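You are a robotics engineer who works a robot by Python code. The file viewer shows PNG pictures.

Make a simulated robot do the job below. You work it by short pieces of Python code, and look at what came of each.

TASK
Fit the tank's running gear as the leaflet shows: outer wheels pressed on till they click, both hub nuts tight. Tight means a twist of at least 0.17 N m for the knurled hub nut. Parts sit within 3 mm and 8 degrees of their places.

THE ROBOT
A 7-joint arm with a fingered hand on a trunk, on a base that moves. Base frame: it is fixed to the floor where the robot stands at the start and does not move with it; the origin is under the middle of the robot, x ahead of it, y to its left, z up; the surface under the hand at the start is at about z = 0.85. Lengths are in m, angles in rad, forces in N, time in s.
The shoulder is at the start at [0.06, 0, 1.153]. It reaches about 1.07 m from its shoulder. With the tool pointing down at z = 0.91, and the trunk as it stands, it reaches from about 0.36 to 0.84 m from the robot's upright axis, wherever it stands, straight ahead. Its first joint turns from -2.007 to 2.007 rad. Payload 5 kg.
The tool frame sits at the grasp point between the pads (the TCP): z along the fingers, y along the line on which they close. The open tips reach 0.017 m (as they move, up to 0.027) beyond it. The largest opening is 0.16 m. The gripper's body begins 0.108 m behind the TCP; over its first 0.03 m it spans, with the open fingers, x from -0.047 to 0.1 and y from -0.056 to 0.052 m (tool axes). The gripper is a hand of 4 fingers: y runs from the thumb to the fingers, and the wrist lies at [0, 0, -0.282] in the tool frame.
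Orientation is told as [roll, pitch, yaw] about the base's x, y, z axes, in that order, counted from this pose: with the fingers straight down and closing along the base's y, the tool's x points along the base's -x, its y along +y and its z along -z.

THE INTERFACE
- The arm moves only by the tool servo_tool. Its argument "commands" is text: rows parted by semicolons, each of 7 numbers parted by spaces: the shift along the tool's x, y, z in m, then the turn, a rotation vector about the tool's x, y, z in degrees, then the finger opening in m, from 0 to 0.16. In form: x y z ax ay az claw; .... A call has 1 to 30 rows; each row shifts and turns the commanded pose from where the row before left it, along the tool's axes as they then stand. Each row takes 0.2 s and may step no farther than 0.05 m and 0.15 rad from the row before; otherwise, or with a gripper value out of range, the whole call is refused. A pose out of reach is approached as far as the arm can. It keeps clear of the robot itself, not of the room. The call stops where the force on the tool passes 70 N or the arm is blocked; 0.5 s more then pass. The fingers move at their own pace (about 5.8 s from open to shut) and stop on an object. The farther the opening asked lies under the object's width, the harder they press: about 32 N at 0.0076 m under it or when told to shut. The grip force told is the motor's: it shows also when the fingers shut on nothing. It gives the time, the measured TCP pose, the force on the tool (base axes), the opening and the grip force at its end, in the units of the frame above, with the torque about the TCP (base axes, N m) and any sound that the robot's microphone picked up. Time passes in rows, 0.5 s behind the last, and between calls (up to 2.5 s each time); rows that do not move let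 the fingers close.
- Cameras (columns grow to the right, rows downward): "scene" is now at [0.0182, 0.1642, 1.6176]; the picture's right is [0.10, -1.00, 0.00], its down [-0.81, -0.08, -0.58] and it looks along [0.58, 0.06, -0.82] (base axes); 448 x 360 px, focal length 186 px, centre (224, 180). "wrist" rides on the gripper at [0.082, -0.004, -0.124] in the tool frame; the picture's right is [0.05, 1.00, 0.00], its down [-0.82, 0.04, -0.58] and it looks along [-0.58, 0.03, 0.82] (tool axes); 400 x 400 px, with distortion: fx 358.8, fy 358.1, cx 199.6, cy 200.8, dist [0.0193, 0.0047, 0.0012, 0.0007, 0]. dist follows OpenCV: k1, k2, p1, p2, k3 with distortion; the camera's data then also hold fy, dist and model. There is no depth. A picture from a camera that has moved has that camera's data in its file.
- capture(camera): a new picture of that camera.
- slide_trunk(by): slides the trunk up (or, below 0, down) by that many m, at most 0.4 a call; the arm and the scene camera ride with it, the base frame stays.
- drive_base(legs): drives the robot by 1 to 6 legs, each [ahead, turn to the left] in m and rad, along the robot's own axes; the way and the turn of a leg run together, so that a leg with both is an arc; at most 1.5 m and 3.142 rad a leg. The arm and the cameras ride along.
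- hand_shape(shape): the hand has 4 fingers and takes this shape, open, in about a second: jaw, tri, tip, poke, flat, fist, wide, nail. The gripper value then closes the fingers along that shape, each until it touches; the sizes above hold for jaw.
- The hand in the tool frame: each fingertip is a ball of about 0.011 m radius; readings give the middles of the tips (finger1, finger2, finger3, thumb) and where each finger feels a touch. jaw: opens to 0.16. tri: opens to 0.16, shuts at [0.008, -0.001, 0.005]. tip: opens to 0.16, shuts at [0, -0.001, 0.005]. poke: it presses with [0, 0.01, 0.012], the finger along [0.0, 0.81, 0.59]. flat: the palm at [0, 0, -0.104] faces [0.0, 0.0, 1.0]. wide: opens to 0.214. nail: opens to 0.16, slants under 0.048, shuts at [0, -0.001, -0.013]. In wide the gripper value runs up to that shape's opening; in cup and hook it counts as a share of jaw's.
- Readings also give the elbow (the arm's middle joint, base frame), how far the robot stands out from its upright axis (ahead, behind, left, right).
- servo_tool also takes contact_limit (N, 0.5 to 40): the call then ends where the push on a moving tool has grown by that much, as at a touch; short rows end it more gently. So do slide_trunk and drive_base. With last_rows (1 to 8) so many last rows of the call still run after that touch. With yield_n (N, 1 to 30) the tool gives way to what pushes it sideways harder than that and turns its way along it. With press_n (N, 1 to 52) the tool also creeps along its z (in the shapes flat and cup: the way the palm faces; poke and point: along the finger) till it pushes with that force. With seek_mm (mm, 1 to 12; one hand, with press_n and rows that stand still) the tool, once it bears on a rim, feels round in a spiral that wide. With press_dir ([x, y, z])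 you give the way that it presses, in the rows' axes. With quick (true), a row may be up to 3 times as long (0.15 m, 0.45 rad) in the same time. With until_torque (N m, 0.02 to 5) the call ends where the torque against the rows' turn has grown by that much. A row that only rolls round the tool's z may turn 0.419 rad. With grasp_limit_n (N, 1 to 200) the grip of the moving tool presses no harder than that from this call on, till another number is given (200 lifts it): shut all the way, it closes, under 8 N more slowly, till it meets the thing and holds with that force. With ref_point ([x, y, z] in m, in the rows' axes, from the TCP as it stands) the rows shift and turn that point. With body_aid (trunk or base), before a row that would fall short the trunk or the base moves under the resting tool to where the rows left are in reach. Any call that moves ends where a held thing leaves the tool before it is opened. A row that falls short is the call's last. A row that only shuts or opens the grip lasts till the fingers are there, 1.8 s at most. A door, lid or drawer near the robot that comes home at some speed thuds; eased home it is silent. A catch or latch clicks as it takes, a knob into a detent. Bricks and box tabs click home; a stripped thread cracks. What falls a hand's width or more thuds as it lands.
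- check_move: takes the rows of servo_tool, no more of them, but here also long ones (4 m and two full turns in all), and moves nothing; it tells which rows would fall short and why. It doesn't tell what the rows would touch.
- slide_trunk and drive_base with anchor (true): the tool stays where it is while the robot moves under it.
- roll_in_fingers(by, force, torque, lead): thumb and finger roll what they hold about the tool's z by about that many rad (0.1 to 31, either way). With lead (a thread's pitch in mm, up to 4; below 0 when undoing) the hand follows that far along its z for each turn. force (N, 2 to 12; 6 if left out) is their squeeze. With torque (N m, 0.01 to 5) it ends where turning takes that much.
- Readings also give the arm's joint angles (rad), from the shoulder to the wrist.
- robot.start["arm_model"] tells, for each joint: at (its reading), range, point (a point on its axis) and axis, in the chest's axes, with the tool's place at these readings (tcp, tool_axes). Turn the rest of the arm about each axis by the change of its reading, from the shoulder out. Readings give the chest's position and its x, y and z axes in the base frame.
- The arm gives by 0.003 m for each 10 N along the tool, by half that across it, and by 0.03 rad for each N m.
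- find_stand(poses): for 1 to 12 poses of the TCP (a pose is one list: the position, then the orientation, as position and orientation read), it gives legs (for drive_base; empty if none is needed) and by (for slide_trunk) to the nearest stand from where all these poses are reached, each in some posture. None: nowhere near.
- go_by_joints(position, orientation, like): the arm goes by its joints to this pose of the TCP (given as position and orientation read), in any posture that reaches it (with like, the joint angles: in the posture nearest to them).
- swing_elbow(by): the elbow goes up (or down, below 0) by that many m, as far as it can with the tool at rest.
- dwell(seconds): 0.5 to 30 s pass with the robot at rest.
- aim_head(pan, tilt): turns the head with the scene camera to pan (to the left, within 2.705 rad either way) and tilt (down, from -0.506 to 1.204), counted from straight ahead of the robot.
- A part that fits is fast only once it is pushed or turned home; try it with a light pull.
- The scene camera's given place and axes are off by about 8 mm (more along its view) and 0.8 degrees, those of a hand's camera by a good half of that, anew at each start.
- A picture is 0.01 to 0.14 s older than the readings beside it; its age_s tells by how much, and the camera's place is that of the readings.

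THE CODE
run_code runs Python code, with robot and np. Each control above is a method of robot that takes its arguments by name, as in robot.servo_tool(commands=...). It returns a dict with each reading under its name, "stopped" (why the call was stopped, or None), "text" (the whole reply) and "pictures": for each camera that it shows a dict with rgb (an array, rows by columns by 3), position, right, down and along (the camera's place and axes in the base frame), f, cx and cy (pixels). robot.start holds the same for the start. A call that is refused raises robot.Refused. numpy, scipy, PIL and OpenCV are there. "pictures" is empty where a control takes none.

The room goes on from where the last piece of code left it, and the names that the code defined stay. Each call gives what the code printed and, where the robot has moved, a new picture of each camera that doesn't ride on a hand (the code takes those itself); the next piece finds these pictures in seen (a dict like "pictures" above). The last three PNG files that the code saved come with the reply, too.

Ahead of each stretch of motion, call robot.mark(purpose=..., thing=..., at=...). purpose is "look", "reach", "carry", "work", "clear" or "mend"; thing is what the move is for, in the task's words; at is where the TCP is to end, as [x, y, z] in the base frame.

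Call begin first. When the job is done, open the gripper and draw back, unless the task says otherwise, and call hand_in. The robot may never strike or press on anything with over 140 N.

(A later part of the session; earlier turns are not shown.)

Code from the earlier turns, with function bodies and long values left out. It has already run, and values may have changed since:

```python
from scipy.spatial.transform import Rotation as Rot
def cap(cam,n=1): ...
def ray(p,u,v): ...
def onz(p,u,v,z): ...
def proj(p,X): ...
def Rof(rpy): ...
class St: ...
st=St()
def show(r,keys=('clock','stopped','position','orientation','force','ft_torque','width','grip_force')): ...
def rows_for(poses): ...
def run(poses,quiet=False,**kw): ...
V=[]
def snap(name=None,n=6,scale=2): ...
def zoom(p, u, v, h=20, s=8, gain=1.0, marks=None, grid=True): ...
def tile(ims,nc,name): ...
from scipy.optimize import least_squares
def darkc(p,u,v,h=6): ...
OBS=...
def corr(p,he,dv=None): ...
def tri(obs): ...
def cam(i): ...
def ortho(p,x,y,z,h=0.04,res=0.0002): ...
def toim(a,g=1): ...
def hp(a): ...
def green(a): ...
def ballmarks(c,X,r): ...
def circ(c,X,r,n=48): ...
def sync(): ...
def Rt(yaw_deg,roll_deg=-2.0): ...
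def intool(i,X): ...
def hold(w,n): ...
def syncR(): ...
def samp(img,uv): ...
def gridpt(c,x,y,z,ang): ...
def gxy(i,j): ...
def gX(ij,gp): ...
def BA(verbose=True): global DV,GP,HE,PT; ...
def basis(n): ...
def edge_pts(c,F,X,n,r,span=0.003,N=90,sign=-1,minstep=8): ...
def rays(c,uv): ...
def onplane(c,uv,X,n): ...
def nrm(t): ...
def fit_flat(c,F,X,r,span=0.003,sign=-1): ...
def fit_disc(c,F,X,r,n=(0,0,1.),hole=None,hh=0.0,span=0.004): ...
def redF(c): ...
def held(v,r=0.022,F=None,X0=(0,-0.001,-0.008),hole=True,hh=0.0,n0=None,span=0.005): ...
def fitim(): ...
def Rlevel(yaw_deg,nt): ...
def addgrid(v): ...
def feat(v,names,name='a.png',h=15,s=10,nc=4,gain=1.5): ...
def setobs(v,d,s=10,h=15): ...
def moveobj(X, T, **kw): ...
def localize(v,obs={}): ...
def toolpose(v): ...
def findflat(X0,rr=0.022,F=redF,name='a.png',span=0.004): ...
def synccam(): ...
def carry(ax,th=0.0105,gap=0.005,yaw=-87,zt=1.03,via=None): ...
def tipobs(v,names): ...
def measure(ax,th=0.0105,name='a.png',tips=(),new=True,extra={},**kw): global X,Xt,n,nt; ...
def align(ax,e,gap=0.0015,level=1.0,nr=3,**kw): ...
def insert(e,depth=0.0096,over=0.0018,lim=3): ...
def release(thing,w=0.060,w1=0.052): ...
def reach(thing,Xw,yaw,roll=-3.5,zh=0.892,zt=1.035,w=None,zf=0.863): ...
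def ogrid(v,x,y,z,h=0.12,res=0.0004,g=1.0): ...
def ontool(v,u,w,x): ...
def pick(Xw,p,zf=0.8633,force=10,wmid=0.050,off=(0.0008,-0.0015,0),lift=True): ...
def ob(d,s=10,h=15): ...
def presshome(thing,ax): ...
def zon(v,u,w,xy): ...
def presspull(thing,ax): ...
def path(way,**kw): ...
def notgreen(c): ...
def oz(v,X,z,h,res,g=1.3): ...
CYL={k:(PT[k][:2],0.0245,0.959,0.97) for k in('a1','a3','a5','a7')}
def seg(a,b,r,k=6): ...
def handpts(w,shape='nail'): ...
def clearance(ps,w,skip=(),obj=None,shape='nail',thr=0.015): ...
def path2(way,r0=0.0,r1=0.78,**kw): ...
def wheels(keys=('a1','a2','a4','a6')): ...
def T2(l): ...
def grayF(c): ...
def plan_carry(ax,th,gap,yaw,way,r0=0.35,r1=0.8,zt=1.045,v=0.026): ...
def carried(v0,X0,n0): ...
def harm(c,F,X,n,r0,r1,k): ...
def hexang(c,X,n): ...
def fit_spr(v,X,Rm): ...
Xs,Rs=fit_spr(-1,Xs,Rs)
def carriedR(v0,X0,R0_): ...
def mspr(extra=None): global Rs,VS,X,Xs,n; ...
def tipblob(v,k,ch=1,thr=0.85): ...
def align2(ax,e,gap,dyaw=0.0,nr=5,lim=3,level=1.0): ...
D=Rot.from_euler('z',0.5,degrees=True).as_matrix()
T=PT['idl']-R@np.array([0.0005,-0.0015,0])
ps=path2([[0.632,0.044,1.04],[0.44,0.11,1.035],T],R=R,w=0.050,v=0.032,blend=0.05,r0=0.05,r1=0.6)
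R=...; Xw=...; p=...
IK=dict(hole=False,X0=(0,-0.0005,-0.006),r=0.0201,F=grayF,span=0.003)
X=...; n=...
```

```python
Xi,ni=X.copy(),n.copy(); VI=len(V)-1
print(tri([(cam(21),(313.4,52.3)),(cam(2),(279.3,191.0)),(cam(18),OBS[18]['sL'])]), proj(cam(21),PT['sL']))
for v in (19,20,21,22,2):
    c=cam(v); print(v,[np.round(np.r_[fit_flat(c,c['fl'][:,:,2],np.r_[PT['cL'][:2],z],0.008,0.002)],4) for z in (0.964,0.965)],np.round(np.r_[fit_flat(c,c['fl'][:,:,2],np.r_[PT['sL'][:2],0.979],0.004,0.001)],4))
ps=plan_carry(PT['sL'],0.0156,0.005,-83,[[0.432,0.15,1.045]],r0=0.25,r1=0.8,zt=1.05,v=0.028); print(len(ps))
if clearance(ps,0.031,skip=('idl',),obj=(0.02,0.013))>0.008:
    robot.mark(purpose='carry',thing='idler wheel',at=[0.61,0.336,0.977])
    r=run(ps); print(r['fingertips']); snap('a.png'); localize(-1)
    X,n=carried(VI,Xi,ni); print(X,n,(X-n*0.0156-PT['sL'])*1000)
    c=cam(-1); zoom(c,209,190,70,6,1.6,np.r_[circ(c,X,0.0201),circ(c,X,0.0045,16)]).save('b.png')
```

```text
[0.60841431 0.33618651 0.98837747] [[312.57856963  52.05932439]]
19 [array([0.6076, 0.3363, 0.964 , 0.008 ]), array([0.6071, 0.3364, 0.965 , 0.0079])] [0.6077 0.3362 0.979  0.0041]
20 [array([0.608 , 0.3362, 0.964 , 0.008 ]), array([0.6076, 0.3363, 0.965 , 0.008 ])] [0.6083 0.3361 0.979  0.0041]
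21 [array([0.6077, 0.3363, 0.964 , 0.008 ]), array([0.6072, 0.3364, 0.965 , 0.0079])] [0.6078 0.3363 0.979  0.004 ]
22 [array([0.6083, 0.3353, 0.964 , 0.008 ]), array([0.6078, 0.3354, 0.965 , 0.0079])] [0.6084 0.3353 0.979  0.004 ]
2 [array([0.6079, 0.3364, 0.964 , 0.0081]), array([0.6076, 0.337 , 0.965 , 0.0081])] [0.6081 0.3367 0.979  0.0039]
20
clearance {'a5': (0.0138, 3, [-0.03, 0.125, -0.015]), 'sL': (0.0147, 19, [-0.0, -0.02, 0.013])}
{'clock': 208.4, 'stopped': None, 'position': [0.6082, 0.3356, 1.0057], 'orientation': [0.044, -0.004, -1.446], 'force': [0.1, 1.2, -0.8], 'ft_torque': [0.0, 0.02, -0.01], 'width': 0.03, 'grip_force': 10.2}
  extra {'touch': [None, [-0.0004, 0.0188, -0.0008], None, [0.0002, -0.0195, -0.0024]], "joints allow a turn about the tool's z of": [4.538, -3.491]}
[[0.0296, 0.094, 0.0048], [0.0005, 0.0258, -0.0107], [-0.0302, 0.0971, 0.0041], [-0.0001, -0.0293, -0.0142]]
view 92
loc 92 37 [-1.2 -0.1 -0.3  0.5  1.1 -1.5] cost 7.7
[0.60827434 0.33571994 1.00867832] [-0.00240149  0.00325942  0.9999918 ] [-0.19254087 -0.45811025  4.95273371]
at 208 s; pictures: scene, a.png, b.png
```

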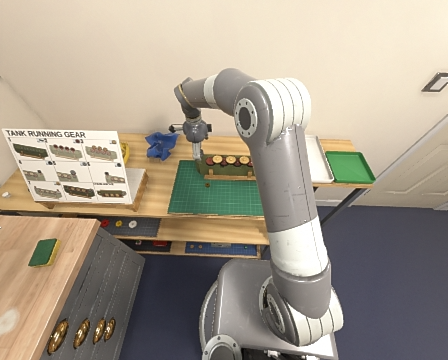

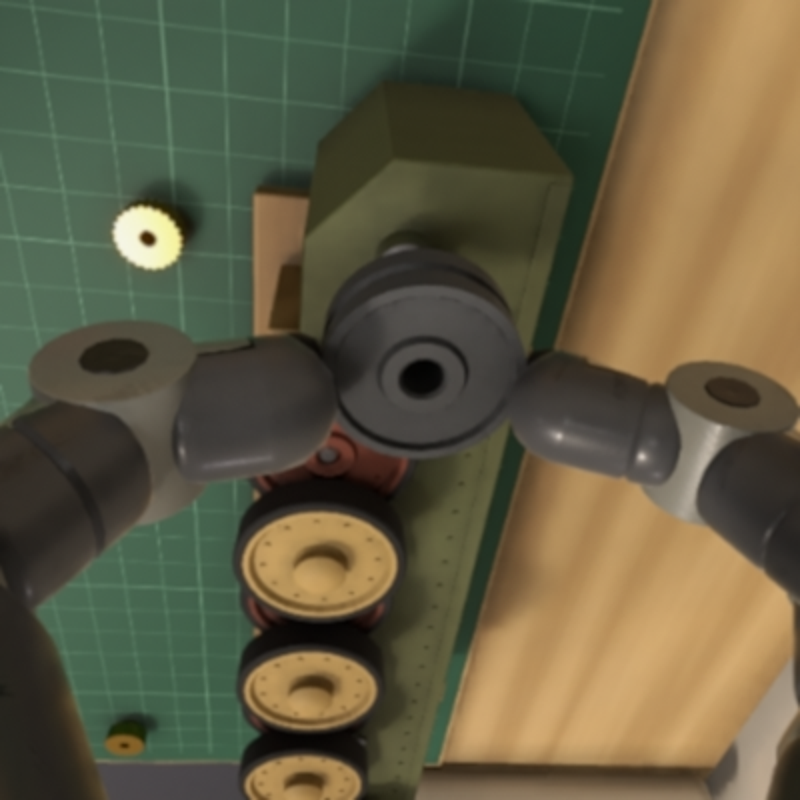

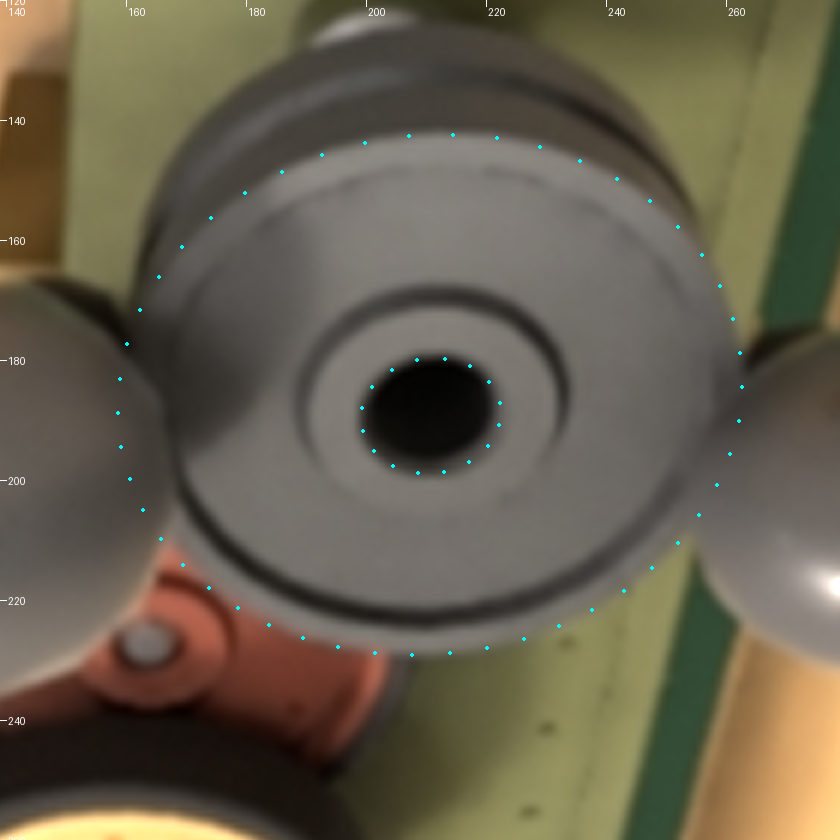

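```python
PT['sL']=np.array([0.6082,0.3362,0.9885])
def midl():
    global X,n
    snap('a.png'); localize(-1); X,n=carried(VI,Xi,ni); c=cam(-1)
    h=np.array(darkc(c,*proj(c,X)[0],16)); h0=np.array(darkc(V[92],210,189,16)); 
    X=X+onplane(c,[h],X,n)[0]-onplane(c,[h0],X,n)[0]; e=X-n*0.0156-PT['sL']; print(X.round(4),(h-h0).round(1),(e*1000).round(1))
    zoom(c,209,190,70,6,1.6,np.r_[circ(c,X,0.0201),circ(c,X,0.0045,16),proj(c,PT['sL']),proj(c,PT['a1'])]).save('b.png'); return e
e=X-n*0.0156-PT['sL']
r=align2(PT['sL'],e,-0.007,nr=5,level=0); e=midl()
if not r['stopped'] and np.abs(e[:2]).max()<0.0011:
    r=insert(e,depth=0.9885-0.9641,lim=4); e=midl()
```

```text
{'clock': 209.7, 'stopped': None, 'position': [0.609, 0.3359, 0.9951], 'orientation': [0.043, -0.002, -1.447], 'force': [0.2, 0.2, -0.4], 'ft_torque': [0.0, -0.01, 0.0], 'width': 0.03, 'grip_force': 9.3}
  extra {'touch': [None, [0.0006, 0.0193, -0.0006], None, [-0.0003, -0.0198, -0.0019]], "joints allow a turn about the tool's z of": [4.363, -3.491]}
view 93
loc 93 37 [ 0.4  0.1  0.2 -0.2 -0.1  0.2] cost 6.2
[0.6084 0.3365 0.997 ] [0.  0.2] [ 0.3  0.2 -7.1]
{'clock': 212.3, 'stopped': None, 'position': [0.6087, 0.3363, 0.977], 'orientation': [0.044, -0.003, -1.446], 'force': [0.4, 0.2, 3.4], 'ft_torque': [-0.02, 0.02, -0.02], 'width': 0.0298, 'grip_force': 9.5}
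  extra {'touch': [None, [0.0013, 0.02, -0.0017], None, [0.0005, -0.0204, -0.0015]], "joints allow a turn about the tool's z of": [4.363, -3.491]}
view 94
loc 94 35 [-0.9 -0.4 -0.3  1.1  1.4  0.6] cost 7.7
[0.6114 0.3413 0.9801] [12.8 -9.9] [  3.2   5.1 -24. ]
at 212 s; pictures: scene, a.png, b.png
```

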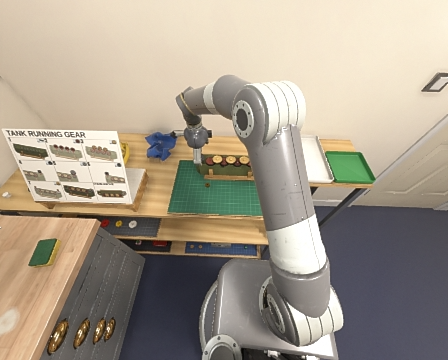

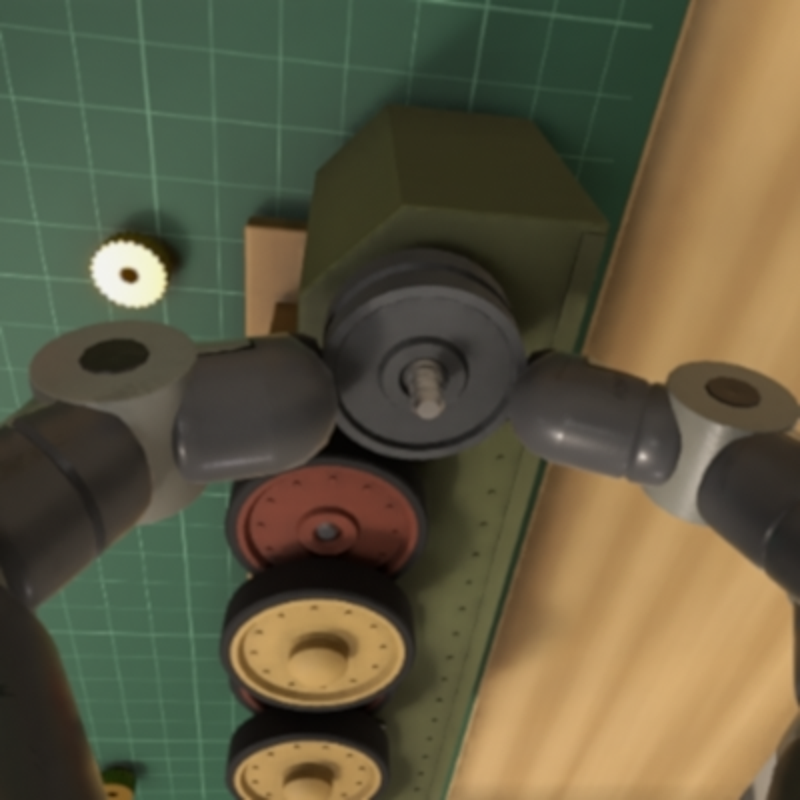

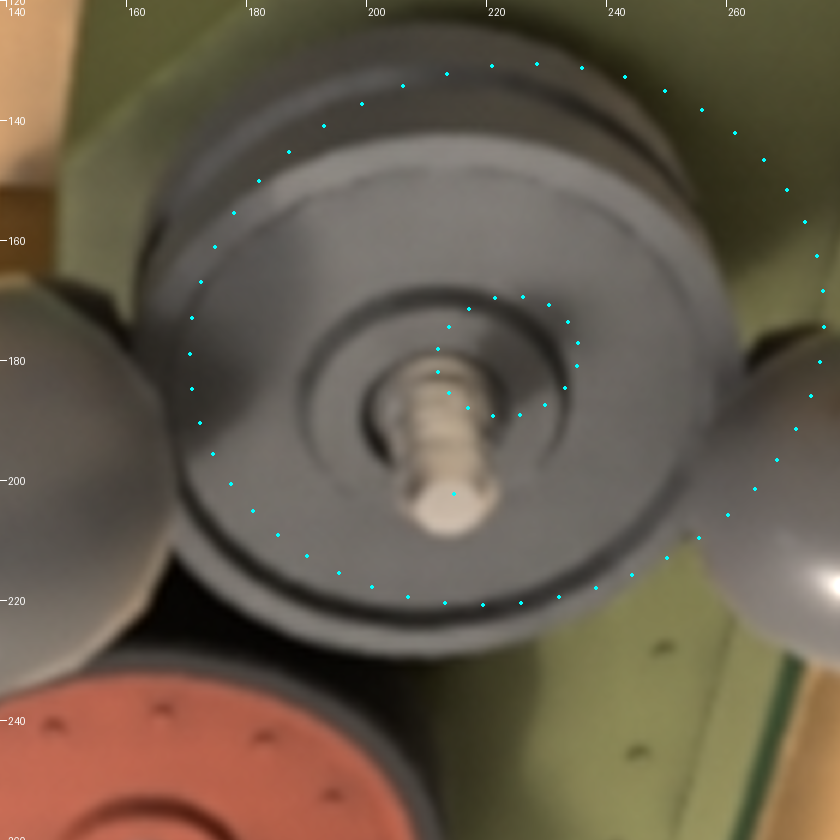

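```python
PT['sL']=tri([(cam(21),(313.4,52.3)),(cam(2),(279.3,191.0)),(cam(94),(213.5,204.3))]); print(PT['sL'])
CYL['idl']=(PT['sL'][:2],0.0205,0.964,0.98); CYL['sL']=(PT['sL'][:2],0.004,0.956,0.99)
c=cam(94); print(onz(c,*darkc(c,64.5,137,8),0.8727), fit_flat(c,redF(c),PT['n1'],0.0125,0.002))
c=cam(58); print(onz(c,*darkc(c,250,270,8),0.8727), fit_flat(c,redF(c),PT['n1'],0.0125,0.002))
sv=st.p,st.R
for yaw in range(-30,331,15):
    R=Rt(yaw,-3.5); T=np.r_[PT['n1'][:2],0.8655]; st.p,st.R=T,R; print(yaw,end=' '); clearance([(T+[0,0,0.02],R,0)],0.035,skip=('n1',),thr=0.012)
st.p,st.R=sv
```

```text
[0.60783122 0.33642922 0.98944806]
[0.52479952 0.29364895 0.8727    ] (array([0.52464485, 0.29349821, 0.87224401]), np.float64(0.011965790713634721))
[0.52442707 0.29365299 0.8727    ] (array([0.52490121, 0.29353837, 0.87224401]), np.float64(0.011777775707357507))
-30 clearance {'a1': (0.0029, 0, [-0.03, 0.046, -0.097]), 'sL': (0.0042, 0, [-0.03, 0.078, -0.068]), 'idl': (-0.0078, 0, [-0.03, 0.068, -0.078]), 'hull': (-0.013, 0, [-0.03, 0.068, -0.078])}
-15 clearance {'a1': (0.0111, 0, [-0.03, 0.0, -0.124]), 'a2': (0.0111, 0, [-0.03, 0.0, -0.124]), 'idl': (0.0057, 0, [-0.03, 0.068, -0.078]), 'hull': (-0.0002, 0, [-0.03, 0.064, -0.059])}
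0 clearance {'a1': (0.0094, 0, [-0.03, 0.0, -0.124]), 'a2': (0.0002, 0, [-0.03, -0.036, -0.124])}
15 clearance {'a1': (0.0057, 0, [-0.03, -0.036, -0.124]), 'a2': (-0.0072, 0, [-0.03, -0.036, -0.124]), 'a2cap': (0.0057, 0, [-0.03, -0.036, -0.124])}
30 clearance {'a1': (0.0021, 0, [-0.03, -0.036, -0.124]), 'a3': (0.0024, 0, [0.0, -0.067, -0.07]), 'a2': (-0.0081, 0, [-0.03, -0.036, -0.124]), 'a2cap': (0.0043, 0, [-0.03, -0.036, -0.124]), 'hull': (0.0086, 0, [0.0, -0.074, -0.06]), 'cradle': (0.0055, 0, [0.0, -0.054, -0.019])}
45 clearance {'a1': (0.001, 0, [0.0, -0.053, -0.09]), 'a3': (-0.0035, 0, [0.0, -0.067, -0.07]), 'a2': (-0.0095, 0, [0.0, -0.053, -0.09]), 'a2cap': (0.005, 0, [0.0, -0.06, -0.08]), 'hull': (-0.0081, 0, [0.0, -0.074, -0.06]), 'cradle': (0.0007, 0, [0.0, -0.054, -0.019]), 'postL': (0.0022, 0, [0.0, -0.054, -0.019])}
60 clearance {'a1': (-0.0155, 0, [0.0, -0.06, -0.08]), 'a3': (0.0021, 0, [0.0, -0.067, -0.07]), 'a2': (-0.0149, 0, [0.0, -0.053, -0.09]), 'a2cap': (-0.0012, 0, [0.0, -0.06, -0.08]), 'idl': (0.0113, 0, [-0.03, -0.036, -0.124]), 'hull': (-0.016, 0, [0.0, -0.074, -0.06]), 'cradle': (0.0, 0, [0.0, -0.042, -0.016]), 'postL': (-0.0123, 0, [0.0, -0.054, -0.019])}
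75 clearance {'a1': (-0.016, 0, [0.0, -0.047, -0.1]), 'a2': (-0.0085, 0, [0.0, -0.053, -0.09]), 'a2cap': (0.0062, 0, [0.0, -0.06, -0.08]), 'idl': (0.0046, 0, [-0.03, -0.036, -0.124]), 'hull': (-0.016, 0, [0.0, -0.074, -0.06]), 'cradle': (-0.0001, 0, [0.0, -0.042, -0.016]), 'postL': (-0.015, 0, [0.0, -0.054, -0.019])}
90 clearance {'a1': (-0.016, 0, [0.0, -0.047, -0.1]), 'a2': (-0.0083, 0, [0.03, -0.036, -0.124]), 'a2cap': (0.0041, 0, [0.03, -0.036, -0.124]), 'idl': (0.0044, 0, [-0.03, -0.036, -0.124]), 'hull': (-0.016, 0, [0.0, -0.074, -0.06]), 'cradle': (-0.0004, 0, [0.0, -0.03, -0.013]), 'postL': (-0.0116, 0, [0.0, -0.054, -0.019])}
105 clearance {'a1': (-0.0104, 0, [0.0, -0.06, -0.08]), 'a3': (0.01, 0, [0.085, -0.007, -0.123]), 'a2': (-0.0068, 0, [0.03, -0.036, -0.124]), 'a4': (0.0089, 0, [0.085, -0.007, -0.123]), 'a2cap': (0.0063, 0, [0.03, -0.036, -0.124]), 'idl': (-0.003, 0, [0.0, -0.06, -0.08]), 'hull': (-0.016, 0, [0.0, -0.074, -0.06]), 'cradle': (-0.0001, 0, [0.0, -0.03, -0.013]), 'postL': (0.0025, 0, [0.0, -0.042, -0.016]), 'sL': (0.0091, 0, [0.0, -0.067, -0.07])}
120 clearance {'a1': (0.0021, 0, [0.03, -0.036, -0.124]), 'a3': (0.0058, 0, [0.085, -0.007, -0.123]), 'a2': (-0.0061, 0, [0.085, -0.007, -0.123]), 'a4': (0.005, 0, [0.085, -0.007, -0.123]), 'a2cap': (0.0045, 0, [0.085, -0.007, -0.123]), 'sL': (0.0036, 0, [0.0, -0.067, -0.07]), 'idl': (-0.0072, 0, [0.0, -0.06, -0.08]), 'hull': (-0.016, 0, [0.0, -0.074, -0.06]), 'cradle': (-0.0001, 0, [0.0, -0.042, -0.016])}
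135 clearance {'a1': (0.0025, 0, [0.03, -0.036, -0.124]), 'a3': (0.0058, 0, [0.085, -0.007, -0.123]), 'a2': (-0.0072, 0, [0.085, -0.007, -0.123]), 'a2cap': (-0.0132, 0, [0.085, -0.007, -0.123]), 'idl': (0.0011, 0, [0.0, -0.06, -0.08]), 'hull': (-0.0088, 0, [0.0, -0.074, -0.06]), 'cradle': (0.0036, 0, [0.0, -0.042, -0.016])}
150 clearance {'a1': (0.0058, 0, [0.085, -0.007, -0.123]), 'a2': (-0.0072, 0, [0.085, -0.007, -0.123]), 'a2cap': (-0.0085, 0, [0.085, -0.007, -0.123]), 'idl': (0.0037, 0, [0.03, -0.036, -0.124]), 'hull': (0.0101, 0, [0.0, -0.06, -0.08]), 'cradle': (0.0109, 0, [0.0, -0.03, -0.013])}
165 clearance {'a1': (0.0058, 0, [0.085, -0.007, -0.123]), 'a2': (-0.0007, 0, [0.085, -0.007, -0.123]), 'idl': (0.0063, 0, [0.03, -0.036, -0.124])}
180 clearance {'a1': (0.0065, 0, [0.085, -0.007, -0.123]), 'a3': (0.0072, 0, [0.03, 0.078, -0.068]), 'a2': (0.0046, 0, [0.03, 0.036, -0.124]), 'sL': (0.0078, 0, [0.085, -0.007, -0.123]), 'idl': (-0.0018, 0, [0.085, -0.007, -0.123]), 'cradle': (0.001, 0, [0.03, 0.095, 0.005])}
195 clearance {'a1': (-0.0008, 0, [0.03, 0.046, -0.097]), 'a3': (-0.0086, 0, [0.03, 0.078, -0.068]), 'a2': (-0.0077, 0, [0.03, 0.059, -0.089]), 'a2cap': (0.0083, 0, [0.03, 0.068, -0.078]), 'sL': (-0.0117, 0, [0.085, -0.007, -0.123]), 'idl': (-0.0042, 0, [0.085, -0.007, -0.123]), 'hull': (-0.0082, 0, [0.03, 0.125, -0.015]), 'cradle': (-0.0122, 0, [0.03, 0.095, 0.005])}
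210 clearance {'a1': (-0.0122, 0, [0.03, 0.052, -0.084]), 'a3': (-0.0092, 0, [0.03, 0.078, -0.068]), 'a2': (-0.013, 0, [0.03, 0.059, -0.089]), 'a2cap': (-0.0051, 0, [0.03, 0.068, -0.078]), 'sL': (-0.0001, 0, [0.085, -0.007, -0.123]), 'idl': (-0.0042, 0, [0.085, -0.007, -0.123]), 'hull': (-0.013, 0, [0.03, 0.078, -0.068]), 'cradle': (-0.0122, 0, [0.03, 0.095, 0.005]), 'postL': (0.0017, 0, [0.03, 0.064, -0.059])}
225 clearance {'a1': (-0.013, 0, [0.03, 0.059, -0.089]), 'a3': (0.0035, 0, [0.03, 0.087, -0.057]), 'a2': (-0.0099, 0, [0.03, 0.068, -0.078]), 'a2cap': (-0.0001, 0, [0.03, 0.068, -0.078]), 'idl': (0.009, 0, [0.085, -0.007, -0.123]), 'hull': (-0.013, 0, [-0.03, 0.125, -0.015]), 'cradle': (-0.0122, 0, [-0.03, 0.095, 0.005]), 'postL': (-0.0091, 0, [0.03, 0.071, -0.046])}
240 clearance {'a1': (-0.013, 0, [0.03, 0.059, -0.089]), 'a3': (-0.0089, 0, [-0.03, 0.078, -0.068]), 'a2': (-0.0039, 0, [0.0, 0.06, -0.074]), 'hull': (-0.013, 0, [-0.03, 0.097, -0.047]), 'cradle': (-0.0122, 0, [-0.03, 0.095, 0.005]), 'postL': (-0.008, 0, [0.0, 0.063, -0.036]), 'a2cap': (0.0094, 0, [0.0, 0.06, -0.074])}
255 clearance {'a1': (-0.013, 0, [0.0, 0.053, -0.086]), 'a3': (-0.0088, 0, [-0.03, 0.078, -0.068]), 'a2': (-0.0099, 0, [-0.03, 0.068, -0.078]), 'a2cap': (-0.0014, 0, [-0.03, 0.068, -0.078]), 'idl': (0.0001, 0, [0.03, 0.068, -0.078]), 'hull': (-0.013, 0, [-0.03, 0.078, -0.068]), 'cradle': (-0.0042, 0, [-0.03, 0.095, 0.005]), 'postL': (-0.013, 0, [0.0, 0.053, -0.021])}
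270 clearance {'a1': (-0.013, 0, [-0.03, 0.068, -0.078]), 'a3': (0.0067, 0, [-0.03, 0.078, -0.068]), 'a2': (-0.013, 0, [-0.03, 0.059, -0.089]), 'a2cap': (-0.0044, 0, [-0.03, 0.068, -0.078]), 'sL': (-0.0009, 0, [0.03, 0.087, -0.057]), 'idl': (-0.0098, 0, [0.03, 0.068, -0.078]), 'hull': (-0.013, 0, [-0.03, 0.068, -0.078]), 'cradle': (0.0044, 0, [0.0, 0.028, -0.011]), 'postL': (-0.0096, 0, [0.0, 0.053, -0.021])}
285 clearance {'a1': (-0.013, 0, [-0.03, 0.059, -0.089]), 'a2': (-0.0066, 0, [-0.03, 0.059, -0.089]), 'a2cap': (0.0099, 0, [-0.03, 0.059, -0.089]), 'sL': (-0.0011, 0, [0.03, 0.087, -0.057]), 'idl': (-0.0069, 0, [0.03, 0.078, -0.068]), 'hull': (-0.013, 0, [-0.03, 0.068, -0.078]), 'cradle': (0.0047, 0, [0.0, 0.028, -0.011]), 'postL': (-0.0053, 0, [-0.03, 0.071, -0.046])}
300 clearance {'a1': (-0.013, 0, [-0.03, 0.059, -0.089]), 'a2': (0.0049, 0, [-0.03, 0.036, -0.124]), 'idl': (0.0005, 0, [-0.03, 0.078, -0.068]), 'hull': (-0.013, 0, [-0.03, 0.068, -0.078]), 'cradle': (0.0063, 0, [0.0, 0.028, -0.011]), 'postL': (-0.0015, 0, [-0.03, 0.064, -0.059]), 'sL': (0.0119, 0, [-0.03, 0.087, -0.057])}
315 clearance {'a1': (-0.0087, 0, [-0.03, 0.046, -0.097]), 'a2': (0.0109, 0, [-0.03, 0.036, -0.124]), 'sL': (-0.0047, 0, [-0.03, 0.087, -0.057]), 'idl': (-0.0076, 0, [-0.03, 0.068, -0.078]), 'hull': (-0.013, 0, [-0.03, 0.068, -0.078]), 'cradle': (0.0093, 0, [0.0, 0.04, -0.016])}
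330 clearance {'a1': (0.0029, 0, [-0.03, 0.046, -0.097]), 'sL': (0.0042, 0, [-0.03, 0.078, -0.068]), 'idl': (-0.0078, 0, [-0.03, 0.068, -0.078]), 'hull': (-0.013, 0, [-0.03, 0.068, -0.078])}
at 212 s; pictures: none, as the robot has not moved
```

```python
PT['n1']=np.array([0.5247,0.2936,0.8724])
release('idler wheel',w=0.05,w1=0.044); snap('b.png'); localize(-1); c=cam(-1)
print('idler',fit_flat(c,c['fl'][:,:,2],np.r_[PT['sL'][:2],0.9797],0.0201,0.002))
sync(); syncR(); R=Rot.from_euler('y',-3,degrees=True).as_matrix()@Rt(-8,-2.5); T=PT['n1']-R@np.array([0.0005,-0.0015,0]); T[2]=0.90; T[0]-=0.002
ps=path2([[0.605,0.334,1.04],[0.505,0.297,1.04],[0.508,0.295,0.94],T],R=R,w=0.036,v=0.025,blend=0.04,r0=0.08,r1=0.62)
cl=clearance(ps,0.04,skip=('n1',))
sv=st.p,st.R; st.p,st.R=T,R; clearance([(np.r_[T[0]+0.002,T[1],0.864],R,0)],0.036,skip=('n1',)); st.p,st.R=sv
if cl>0.007:
    robot.mark(purpose='reach',thing='hub nut, idler side',at=[0.525,0.295,0.865])
    r=run(ps); print(r['fingertips']); Xw,p,R=findflat(PT['n1'],rr=0.012,span=0.003)
```

```text
{'clock': 213.6, 'stopped': None, 'position': [0.6091, 0.3358, 0.9964], 'orientation': [0.047, -0.002, -1.443], 'force': [0.3, 0.9, 0.4], 'ft_torque': [-0.02, -0.01, -0.02], 'width': 0.0497, 'grip_force': 0.1}
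  extra {"joints allow a turn about the tool's z of": [4.538, -3.491]}
view 95
loc 95 49 [-0.4  0.1 -0.   2.5  1.   1.3] cost 8.5
idler (array([0.60756032, 0.33608938, 0.9797    ]), np.float64(0.0201141336810944))
clearance {'sL': (0.0148, 8, [-0.03, 0.095, 0.005]), 'idl': (0.0051, 8, [-0.03, 0.095, 0.005]), 'hull': (0.0141, 9, [-0.03, 0.095, 0.005])}
clearance {'hull': (0.0101, 0, [-0.03, 0.058, -0.072]), 'a2': (0.0101, 0, [-0.03, -0.036, -0.124]), 'a1': (0.0103, 0, [-0.03, 0.0, -0.124])}
at 214 s; pictures: scene, b.png
```

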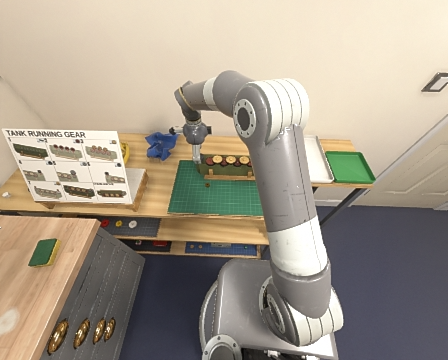

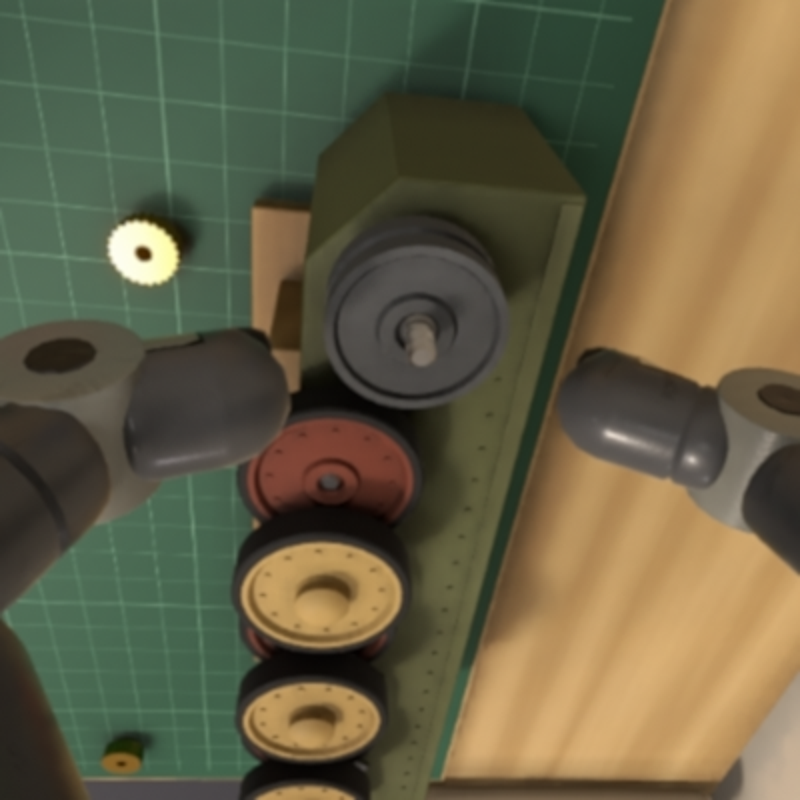

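```python
ps=path2([[0.605,0.334,1.04],[0.498,0.297,1.045],[0.506,0.295,0.94],T],R=R,w=0.036,v=0.024,blend=0.04,r0=0.0,r1=0.55)
if clearance(ps,0.04,skip=('n1',))>0.007:
    robot.mark(purpose='reach',thing='hub nut, idler side',at=[0.525,0.295,0.865])
    r=run(ps); print(r['fingertips']); Xw,p,R=findflat(PT['n1'],rr=0.012,span=0.003)
```

```text
clearance {'hull': (0.0141, 14, [-0.03, 0.064, -0.059])}
{'clock': 217.1, 'stopped': None, 'position': [0.5218, 0.2956, 0.9009], 'orientation': [0.047, -0.047, -0.139], 'force': [-0.3, 0.0, -1.2], 'ft_torque': [0.02, -0.01, 0.01], 'width': 0.0356, 'grip_force': 0.1}
  extra {"joints allow a turn about the tool's z of": [5.585, -2.443]}
[[0.0299, 0.1232, -0.0133], [0.0001, 0.0291, -0.0118], [-0.029, 0.1247, -0.0149], [0.0, -0.0304, -0.0144]]
view 96
loc 96 24 [ 1.3 -0.5 -0.1 -0.   0.9 -0.5] cost 7.8
part [0.5247 0.2934 0.8724] r 0.0118 tcp [0.5215 0.296  0.9009]
at 217 s; pictures: scene, a.png
```

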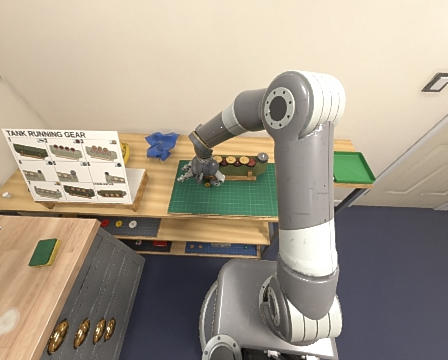

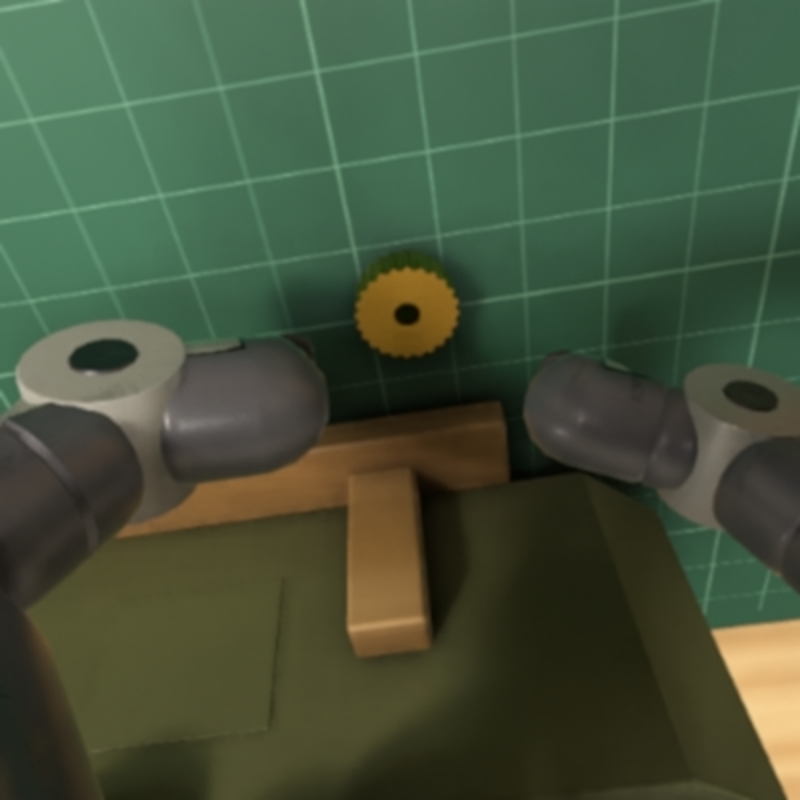

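```python
def yelF(c): f=c['fl']; return np.clip(f[:,:,0]-f[:,:,2],0,255)
def picknut(Xw,p,zf=0.865,force=8,off=(0.0003,-0.001,0),dl=(-0.003,0,0.02)):
    T=Xw-st.R@np.array(off); d=st.p-p
    r=run(path([np.r_[T[:2],p[2]-0.01]+d,np.r_[T[:2],zf]+d],v=0.007),contact_limit=8); print(r['fingertips'])
    X2,p2,R2=findflat(Xw,rr=0.012,span=0.003,name='b.png'); t=R2.T@(X2-[0,0,0.005]-p2); print('nut in tool',t.round(4))
    if r['stopped']: return False
    dx=t[0]-off[0]; P=st.p+(R2[:,0]*dx*0.8 if abs(dx)>0.0006 else 0)
    r=run([(P,st.R,0.031),(P,st.R,0.0),(P,st.R,0.0)],grasp_limit_n=force); print(r['fingertips'])
    r=run(path([st.p+dl],v=0.008)); print(r['fingertips']); snap('a.png'); localize(-1); return True
NK=dict(hole=True,X0=(0,-0.001,-0.004),r=0.0118,F=yelF,span=0.002)
if picknut(Xw,p):
    try: X,n,Xt,nt=held(-1,**NK); fitim().save('c.png')
    except Exception as ex: print(ex)
```

```text
{'clock': 219.1, 'stopped': None, 'position': [0.5256, 0.2933, 0.8649], 'orientation': [0.047, -0.047, -0.141], 'force': [-0.4, 0.3, 1.1], 'ft_torque': [-0.01, 0.04, 0.0], 'width': 0.0356, 'grip_force': 0.1}
  extra {"joints allow a turn about the tool's z of": [5.411, -2.618]}
[[0.0299, 0.1232, -0.0133], [0.0001, 0.0291, -0.0118], [-0.029, 0.1247, -0.0149], [0.0, -0.0304, -0.0144]]
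view 97
loc 97 11 [ 1.2  0.1 -0.  -0.9  0.1  1.9] cost 5.8
part [0.5247 0.2934 0.8724] r 0.0118 tcp [0.526  0.295  0.8647]
nut in tool [ 0.0009 -0.0017 -0.0028]
{'clock': 221.2, 'stopped': None, 'position': [0.5257, 0.2941, 0.8651], 'orientation': [0.047, -0.047, -0.141], 'force': [-0.2, 0.4, 2.1], 'ft_torque': [0.02, 0.02, 0.02], 'width': 0.0181, 'grip_force': 5.2}
  extra {'mean force': [-0.17, 0.63, 0.66], 'touch': [None, [-0.0005, 0.0098, -0.0086], None, [0.0012, -0.0132, -0.0091]], "joints allow a turn about the tool's z of": [5.411, -2.618]}
[[0.0296, 0.111, -0.0042], [-0.0001, 0.0178, -0.012], [-0.0299, 0.108, -0.0022], [0.0008, -0.0223, -0.0153]]
{'clock': 222.5, 'stopped': None, 'position': [0.5211, 0.2942, 0.8844], 'orientation': [0.047, -0.047, -0.141], 'force': [0.5, 0.3, -1.1], 'ft_torque': [0.03, -0.01, 0.0], 'width': 0.0154, 'grip_force': 8.2}
  extra {'touch': [None, [-0.0025, 0.0101, -0.0035], None, [0.0006, -0.0127, -0.0046]], "joints allow a turn about the tool's z of": [5.585, -2.618]}
[[0.0299, 0.097, 0.0039], [0.0001, 0.0162, -0.0117], [-0.0304, 0.0971, 0.0037], [0.0, -0.0213, -0.014]]
view 98
loc 98 18 [ 1.5 -1.1 -0.3  0.1  0.  -0.4] cost 9.3
view -1 X [0.5067 0.304  0.8964] lean x,y deg [-17.8  23.7] tool [ 0.0167  0.0091 -0.0127] [19. 24.] err mm 0.014 10
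at 222 s; pictures: scene, b.png, a.png, c.png
```

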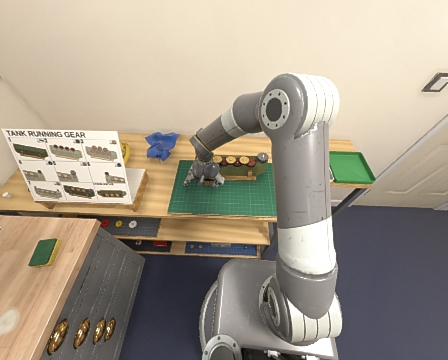

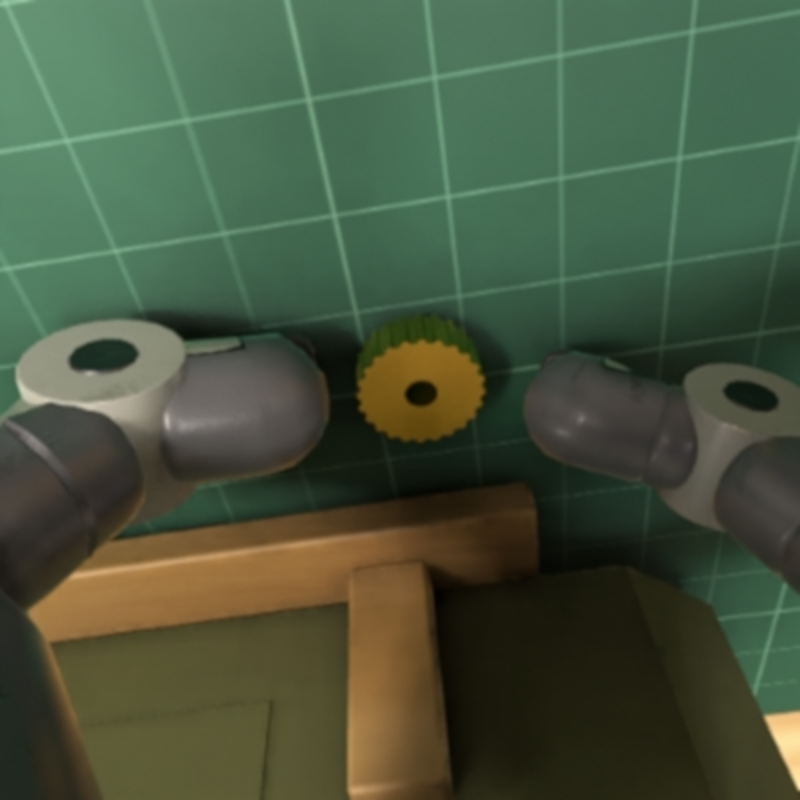

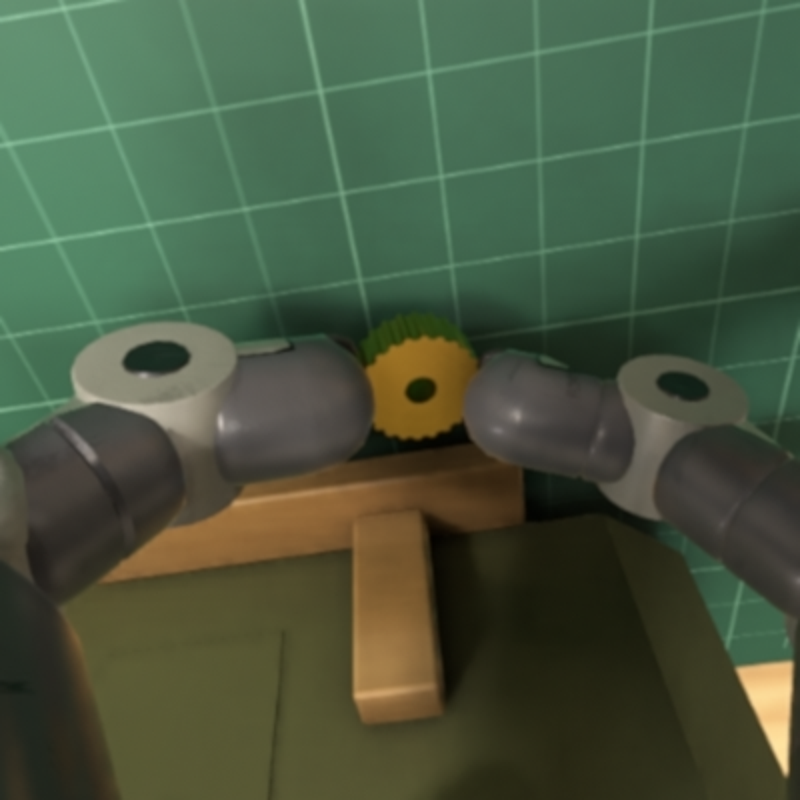

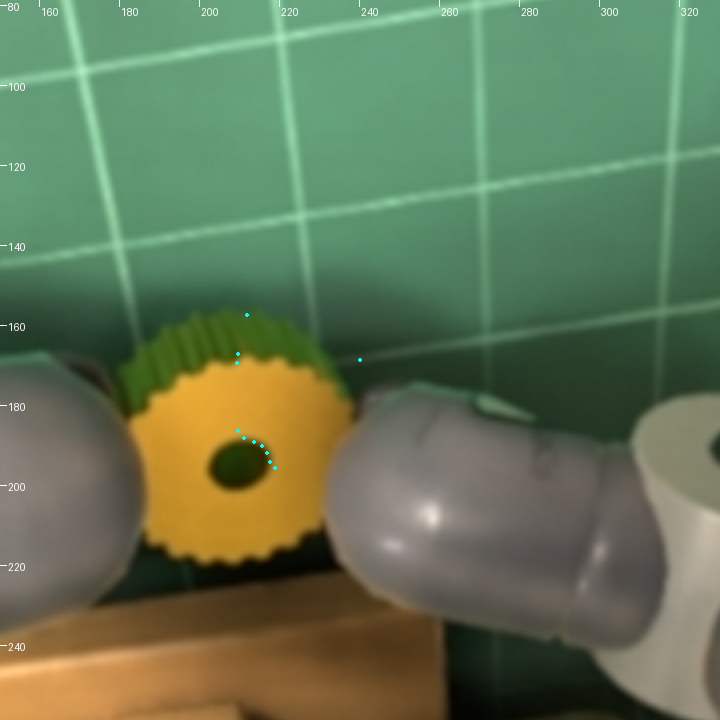

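```python
def satF(c): f=c['fl']; return 200*(1-f[:,:,2]/(np.maximum(f[:,:,1],f[:,:,0])+3))
NH=0.013; NR=dict(top=0.0118,hole=0.003,bot=0.0118)
def fit_nut(v,uv0=None,X=None,n=(0,0,1.),cal=False,occ=True,usebot=True,draw='c.png'):
    c=cam(v); p,R=toolpose(v); n=np.array(n,float)
    if X is None:
        h=darkc(c,*uv0,11); X=onplane(c,[h],p+R@[0,0,-0.006],R[:,2])[0]
    t=n[:2]/n[2]; toc=c['position']-X; toc[2]=0; toc/=np.linalg.norm(toc)
    for it in range(4):
        n=nrm(t); sp=0.002 if it<2 else 0.0012
        E={}
        u=edge_pts(c,yelF(c),X,n,NR['top'],sp,N=192,minstep=15); d=onplane(c,u,X,n)-X; d/=np.linalg.norm(d,axis=1)[:,None]; cs=d@toc
        E['top']=u[(cs>0.5)|(cs<-0.72)] if occ else u
        E['hole']=edge_pts(c,redF(c),X,n,NR['hole'],0.0012,N=36,sign=1,minstep=15)
        if usebot:
            u=edge_pts(c,satF(c),X-NH*n,n,NR['bot'],sp*1.3,N=192,minstep=15); d=onplane(c,u,X-NH*n,n)-(X-NH*n); d/=np.linalg.norm(d,axis=1)[:,None]; E['bot']=u[d@toc>0.4]
        E={k:u for k,u in E.items() if len(u)}
        def rad(x,k):
            n=nrm(x[3:]); C=x[:3]-(NH*n if k=='bot' else 0); return np.linalg.norm(onplane(c,E[k],C,n)-C,axis=1)
        if cal:
            for k in E: NR[k]=float(np.mean(rad(np.r_[X,t],k)))
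            continue
        s=least_squares(lambda x:np.concatenate([(rad(x,k)-NR[k])*(2 if k=='hole' else 1) for k in E]),np.r_[X,t],loss='cauchy',f_scale=0.0005,x_scale=[.001]*3+[.03]*2); X=s.x[:3]; t=s.x[3:]
    n=nrm(t); print('nut',v,X.round(4),'lean',np.degrees(n[:2]).round(1),'tool',(R.T@(X-p)).round(4),np.degrees((R.T@n)[:2]).round(1),{k:len(E[k]) for k in E})
    if draw:
        a,b,_=basis(n); tt=np.linspace(0,2*np.pi,36)[:,None]; ring=NR['top']*(np.cos(tt)*a+np.sin(tt)*b)
        zoom(c,*proj(c,X)[0],50,7,1.4,proj(c,np.r_[X+ring,X+ring*0.25,X-NH*n+ring])).save(draw)
    return X,n
c=cam(97); X97=onz(c,*darkc(c,210,196,11),0.8724); fit_nut(97,X=X97,cal=True,occ=False); print(NR)
fit_nut(97,(210,196)); fit_nut(96,X=X97)
X,n=fit_nut(98,(210,194.5))
```

```text
nut 97 [0.5247 0.2934 0.8724] lean [0. 0.] tool [ 0.0007 -0.0015 -0.0078] [-2.7  2.7] {'top': 192, 'hole': 36, 'bot': 71}
{'top': 0.011813541666666686, 'hole': 0.0029444444444444305, 'bot': 0.009679999999999828}
nut 97 [0.5251 0.2934 0.8719] lean [-0.3 -0.3] tool [ 0.0003 -0.0014 -0.0073] [-2.4  2.3] {'top': 111, 'hole': 36, 'bot': 71}
nut 96 [0.5243 0.2934 0.8732] lean [ 0.2 -1.1] tool [-0.0019 -0.0035  0.0277] [-3.   1.6] {'top': 111, 'hole': 36, 'bot': 71}
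nut 98 [0.5211 0.293  0.8907] lean [-0.9  7.6] tool [ 0.0002 -0.0014 -0.006 ] [-0.7 10.1] {'top': 111, 'hole': 36, 'bot': 71}
at 222 s; pictures: c.png
```

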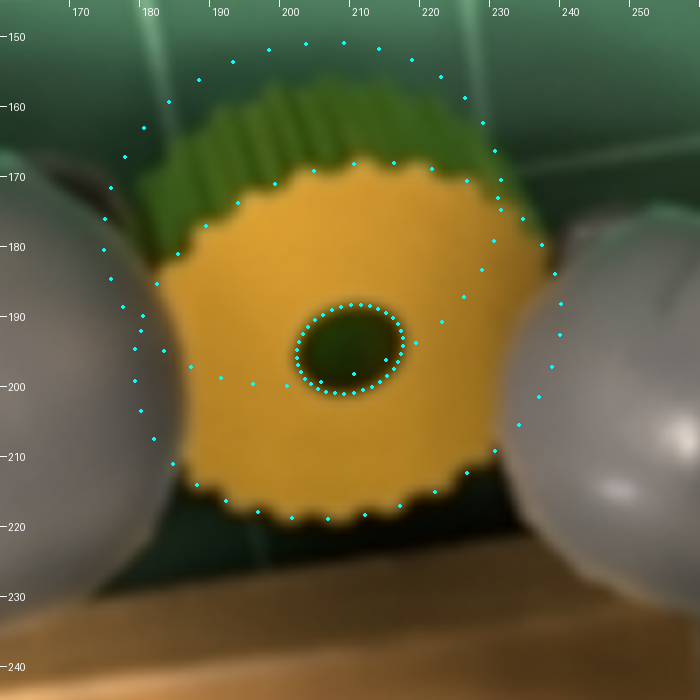

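```python
for NH in (0.008,0.010,0.009):
    NR['bot']=0.0118; fit_nut(97,X=X97,cal=True,occ=False); print(NH,NR)
fit_nut(97,(210,196)); fit_nut(96,X=X97)
X,n=fit_nut(98,(210,194.5)); Xn,nn,VN=X.copy(),n.copy(),98
ps=plan_carry(PT['sL'],0.013,0.005,-35,[[0.510,0.295,0.93],[0.508,0.296,1.045]],r0=0.5,r1=0.9,zt=1.048); print(len(ps))
clearance(ps,0.018,skip=('n1',),obj=(0.012,0.007))
tile([zoom(V[89],167,368,20,10,1.5),zoom(V[23],293,320,25,8,1.5)],2,'b.png')
```

```text
nut 97 [0.5247 0.2934 0.8724] lean [0. 0.] tool [ 0.0007 -0.0015 -0.0078] [-2.7  2.7] {'top': 192, 'hole': 36, 'bot': 71}
0.008 {'top': 0.011813541666666707, 'hole': 0.0029444444444444305, 'bot': 0.012241267605633623}
nut 97 [0.5247 0.2934 0.8724] lean [0. 0.] tool [ 0.0007 -0.0015 -0.0078] [-2.7  2.7] {'top': 192, 'hole': 36, 'bot': 71}
0.01 {'top': 0.011813541666666727, 'hole': 0.0029444444444444305, 'bot': 0.011254647887323768}
nut 97 [0.5247 0.2934 0.8724] lean [0. 0.] tool [ 0.0007 -0.0015 -0.0078] [-2.7  2.7] {'top': 192, 'hole': 36, 'bot': 71}
0.009 {'top': 0.01181354166666673, 'hole': 0.0029444444444444305, 'bot': 0.011754647887323777}
nut 97 [0.5247 0.2934 0.8723] lean [0.1 0.1] tool [ 0.0006 -0.0014 -0.0077] [-2.7  2.8] {'top': 111, 'hole': 36, 'bot': 71}
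nut 96 [0.5256 0.2935 0.8709] lean [-1.6 -1. ] tool [-0.0031 -0.0034  0.03  ] [-1.2  1.5] {'top': 111, 'hole': 36, 'bot': 71}
nut 98 [0.5209 0.293  0.891 ] lean [-0.7  8.3] tool [ 0.0004 -0.0014 -0.0063] [-0.9 10.8] {'top': 111, 'hole': 36, 'bot': 71}
15
clearance {'hull': (0.0138, 0, [-0.03, 0.058, -0.072]), 'sL': (0.0046, 14, [-0.0, -0.012, 0.007]), 'idl': (0.0124, 14, [-0.0, -0.012, 0.007])}
at 222 s; pictures: c.png, b.png
```

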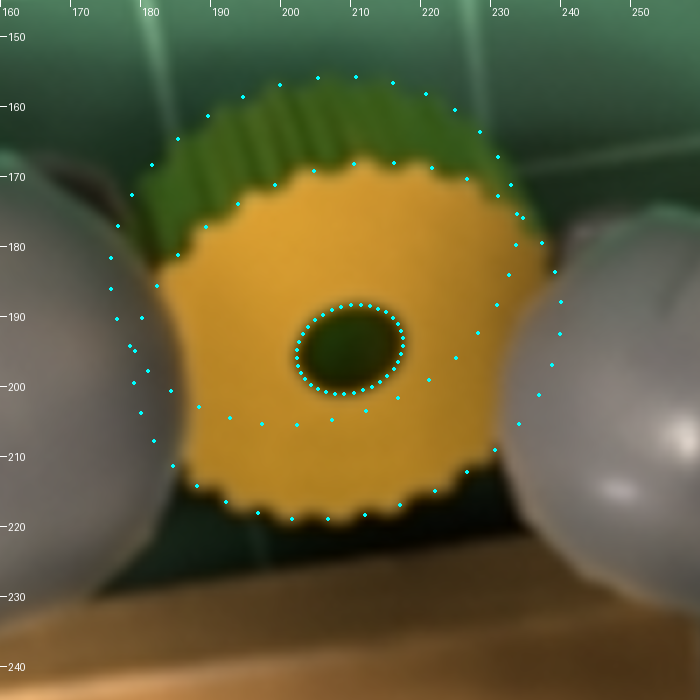

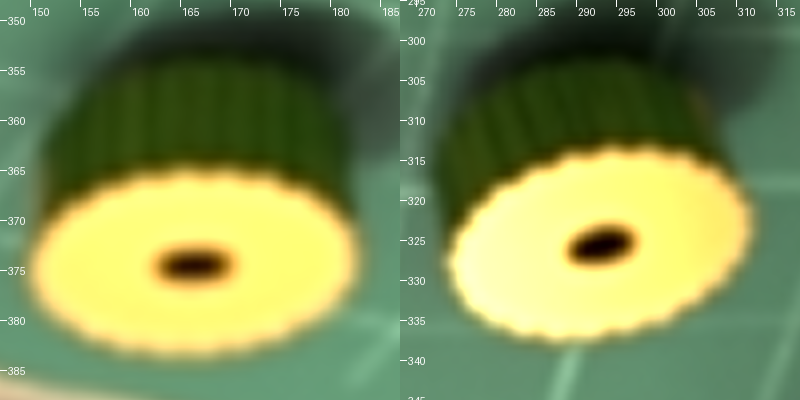

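```python
ps=plan_carry(PT['sL'],0.013,0.005,70,[[0.510,0.295,0.93],[0.508,0.296,1.045]],r0=0.4,r1=0.95,zt=1.048,v=0.019); print(len(ps))
cl=clearance(ps,0.018,skip=('n1','sL'),obj=(0.012,0.007))
print(robot.check_move(commands=rows_for(ps))['text'])
def mnut(S,hint=None):
    global X,n,Xn,nn,VN
    snap('a.png'); localize(-1); X,n=carried(VN,Xn,nn) if hint is None else hint
    X,n=fit_nut(-1,X=X,n=n,usebot=False); Xn,nn,VN=X.copy(),n.copy(),len(V)-1
    e=X-0.013*n-S; print('nut bottom - stud tip mm',(e*1000).round(1)); return e
if cl>0.008:
    robot.mark(purpose='carry',thing='hub nut, idler side',at=[0.608,0.336,0.995])
    r=run(ps); print(r['fingertips']); e=mnut(PT['sL']); print(carried(98,*fit_nut(98,(210,194.5),draw=None)))
```

```text
19
clearance {'hull': (0.0136, 0, [-0.03, 0.058, -0.072]), 'idl': (0.0124, 18, [-0.0, -0.012, 0.007])}
every row is in reach
fingertips at the last pose, as now bent (base frame): [[0.506, 0.341, 1.015], [0.593, 0.341, 1.016], [0.527, 0.397, 1.017], [0.629, 0.328, 1.01]]
{'clock': 226.8, 'stopped': None, 'position': [0.6071, 0.3364, 1.0004], 'orientation': [0.19, -0.017, 1.219], 'force': [0.2, 0.3, -0.3], 'ft_torque': [-0.01, 0.0, -0.04], 'width': 0.0154, 'grip_force': 8.0}
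  extra {'touch': [None, [-0.0018, 0.0103, -0.003], None, [0.0019, -0.0135, -0.0055]], "joints allow a turn about the tool's z of": [6.283, -0.524]}
[[0.0305, 0.0953, 0.0053], [0.0001, 0.0162, -0.0117], [-0.0298, 0.0946, 0.0044], [0.0, -0.0213, -0.014]]
view 99
loc 99 34 [ 1.   0.9  0.1  0.6 -0.7 -1.1] cost 6.4
nut -1 [0.6078 0.3358 1.0076] lean [-2.6  1.8] tool [ 0.0008 -0.0015 -0.0069] [-1.7 13.8] {'top': 56, 'hole': 36}
nut bottom - stud tip mm [ 0.6 -1.   5.2]
nut 98 [0.5209 0.293  0.891 ] lean [-0.7  8.3] tool [ 0.0004 -0.0014 -0.0063] [-0.9 10.8] {'top': 111, 'hole': 36, 'bot': 71}
(array([0.60786696, 0.33624078, 1.00712978]), array([-7.22178693e-04, -1.16589676e-03,  9.99999060e-01]))
at 227 s; pictures: scene, a.png, c.png
```

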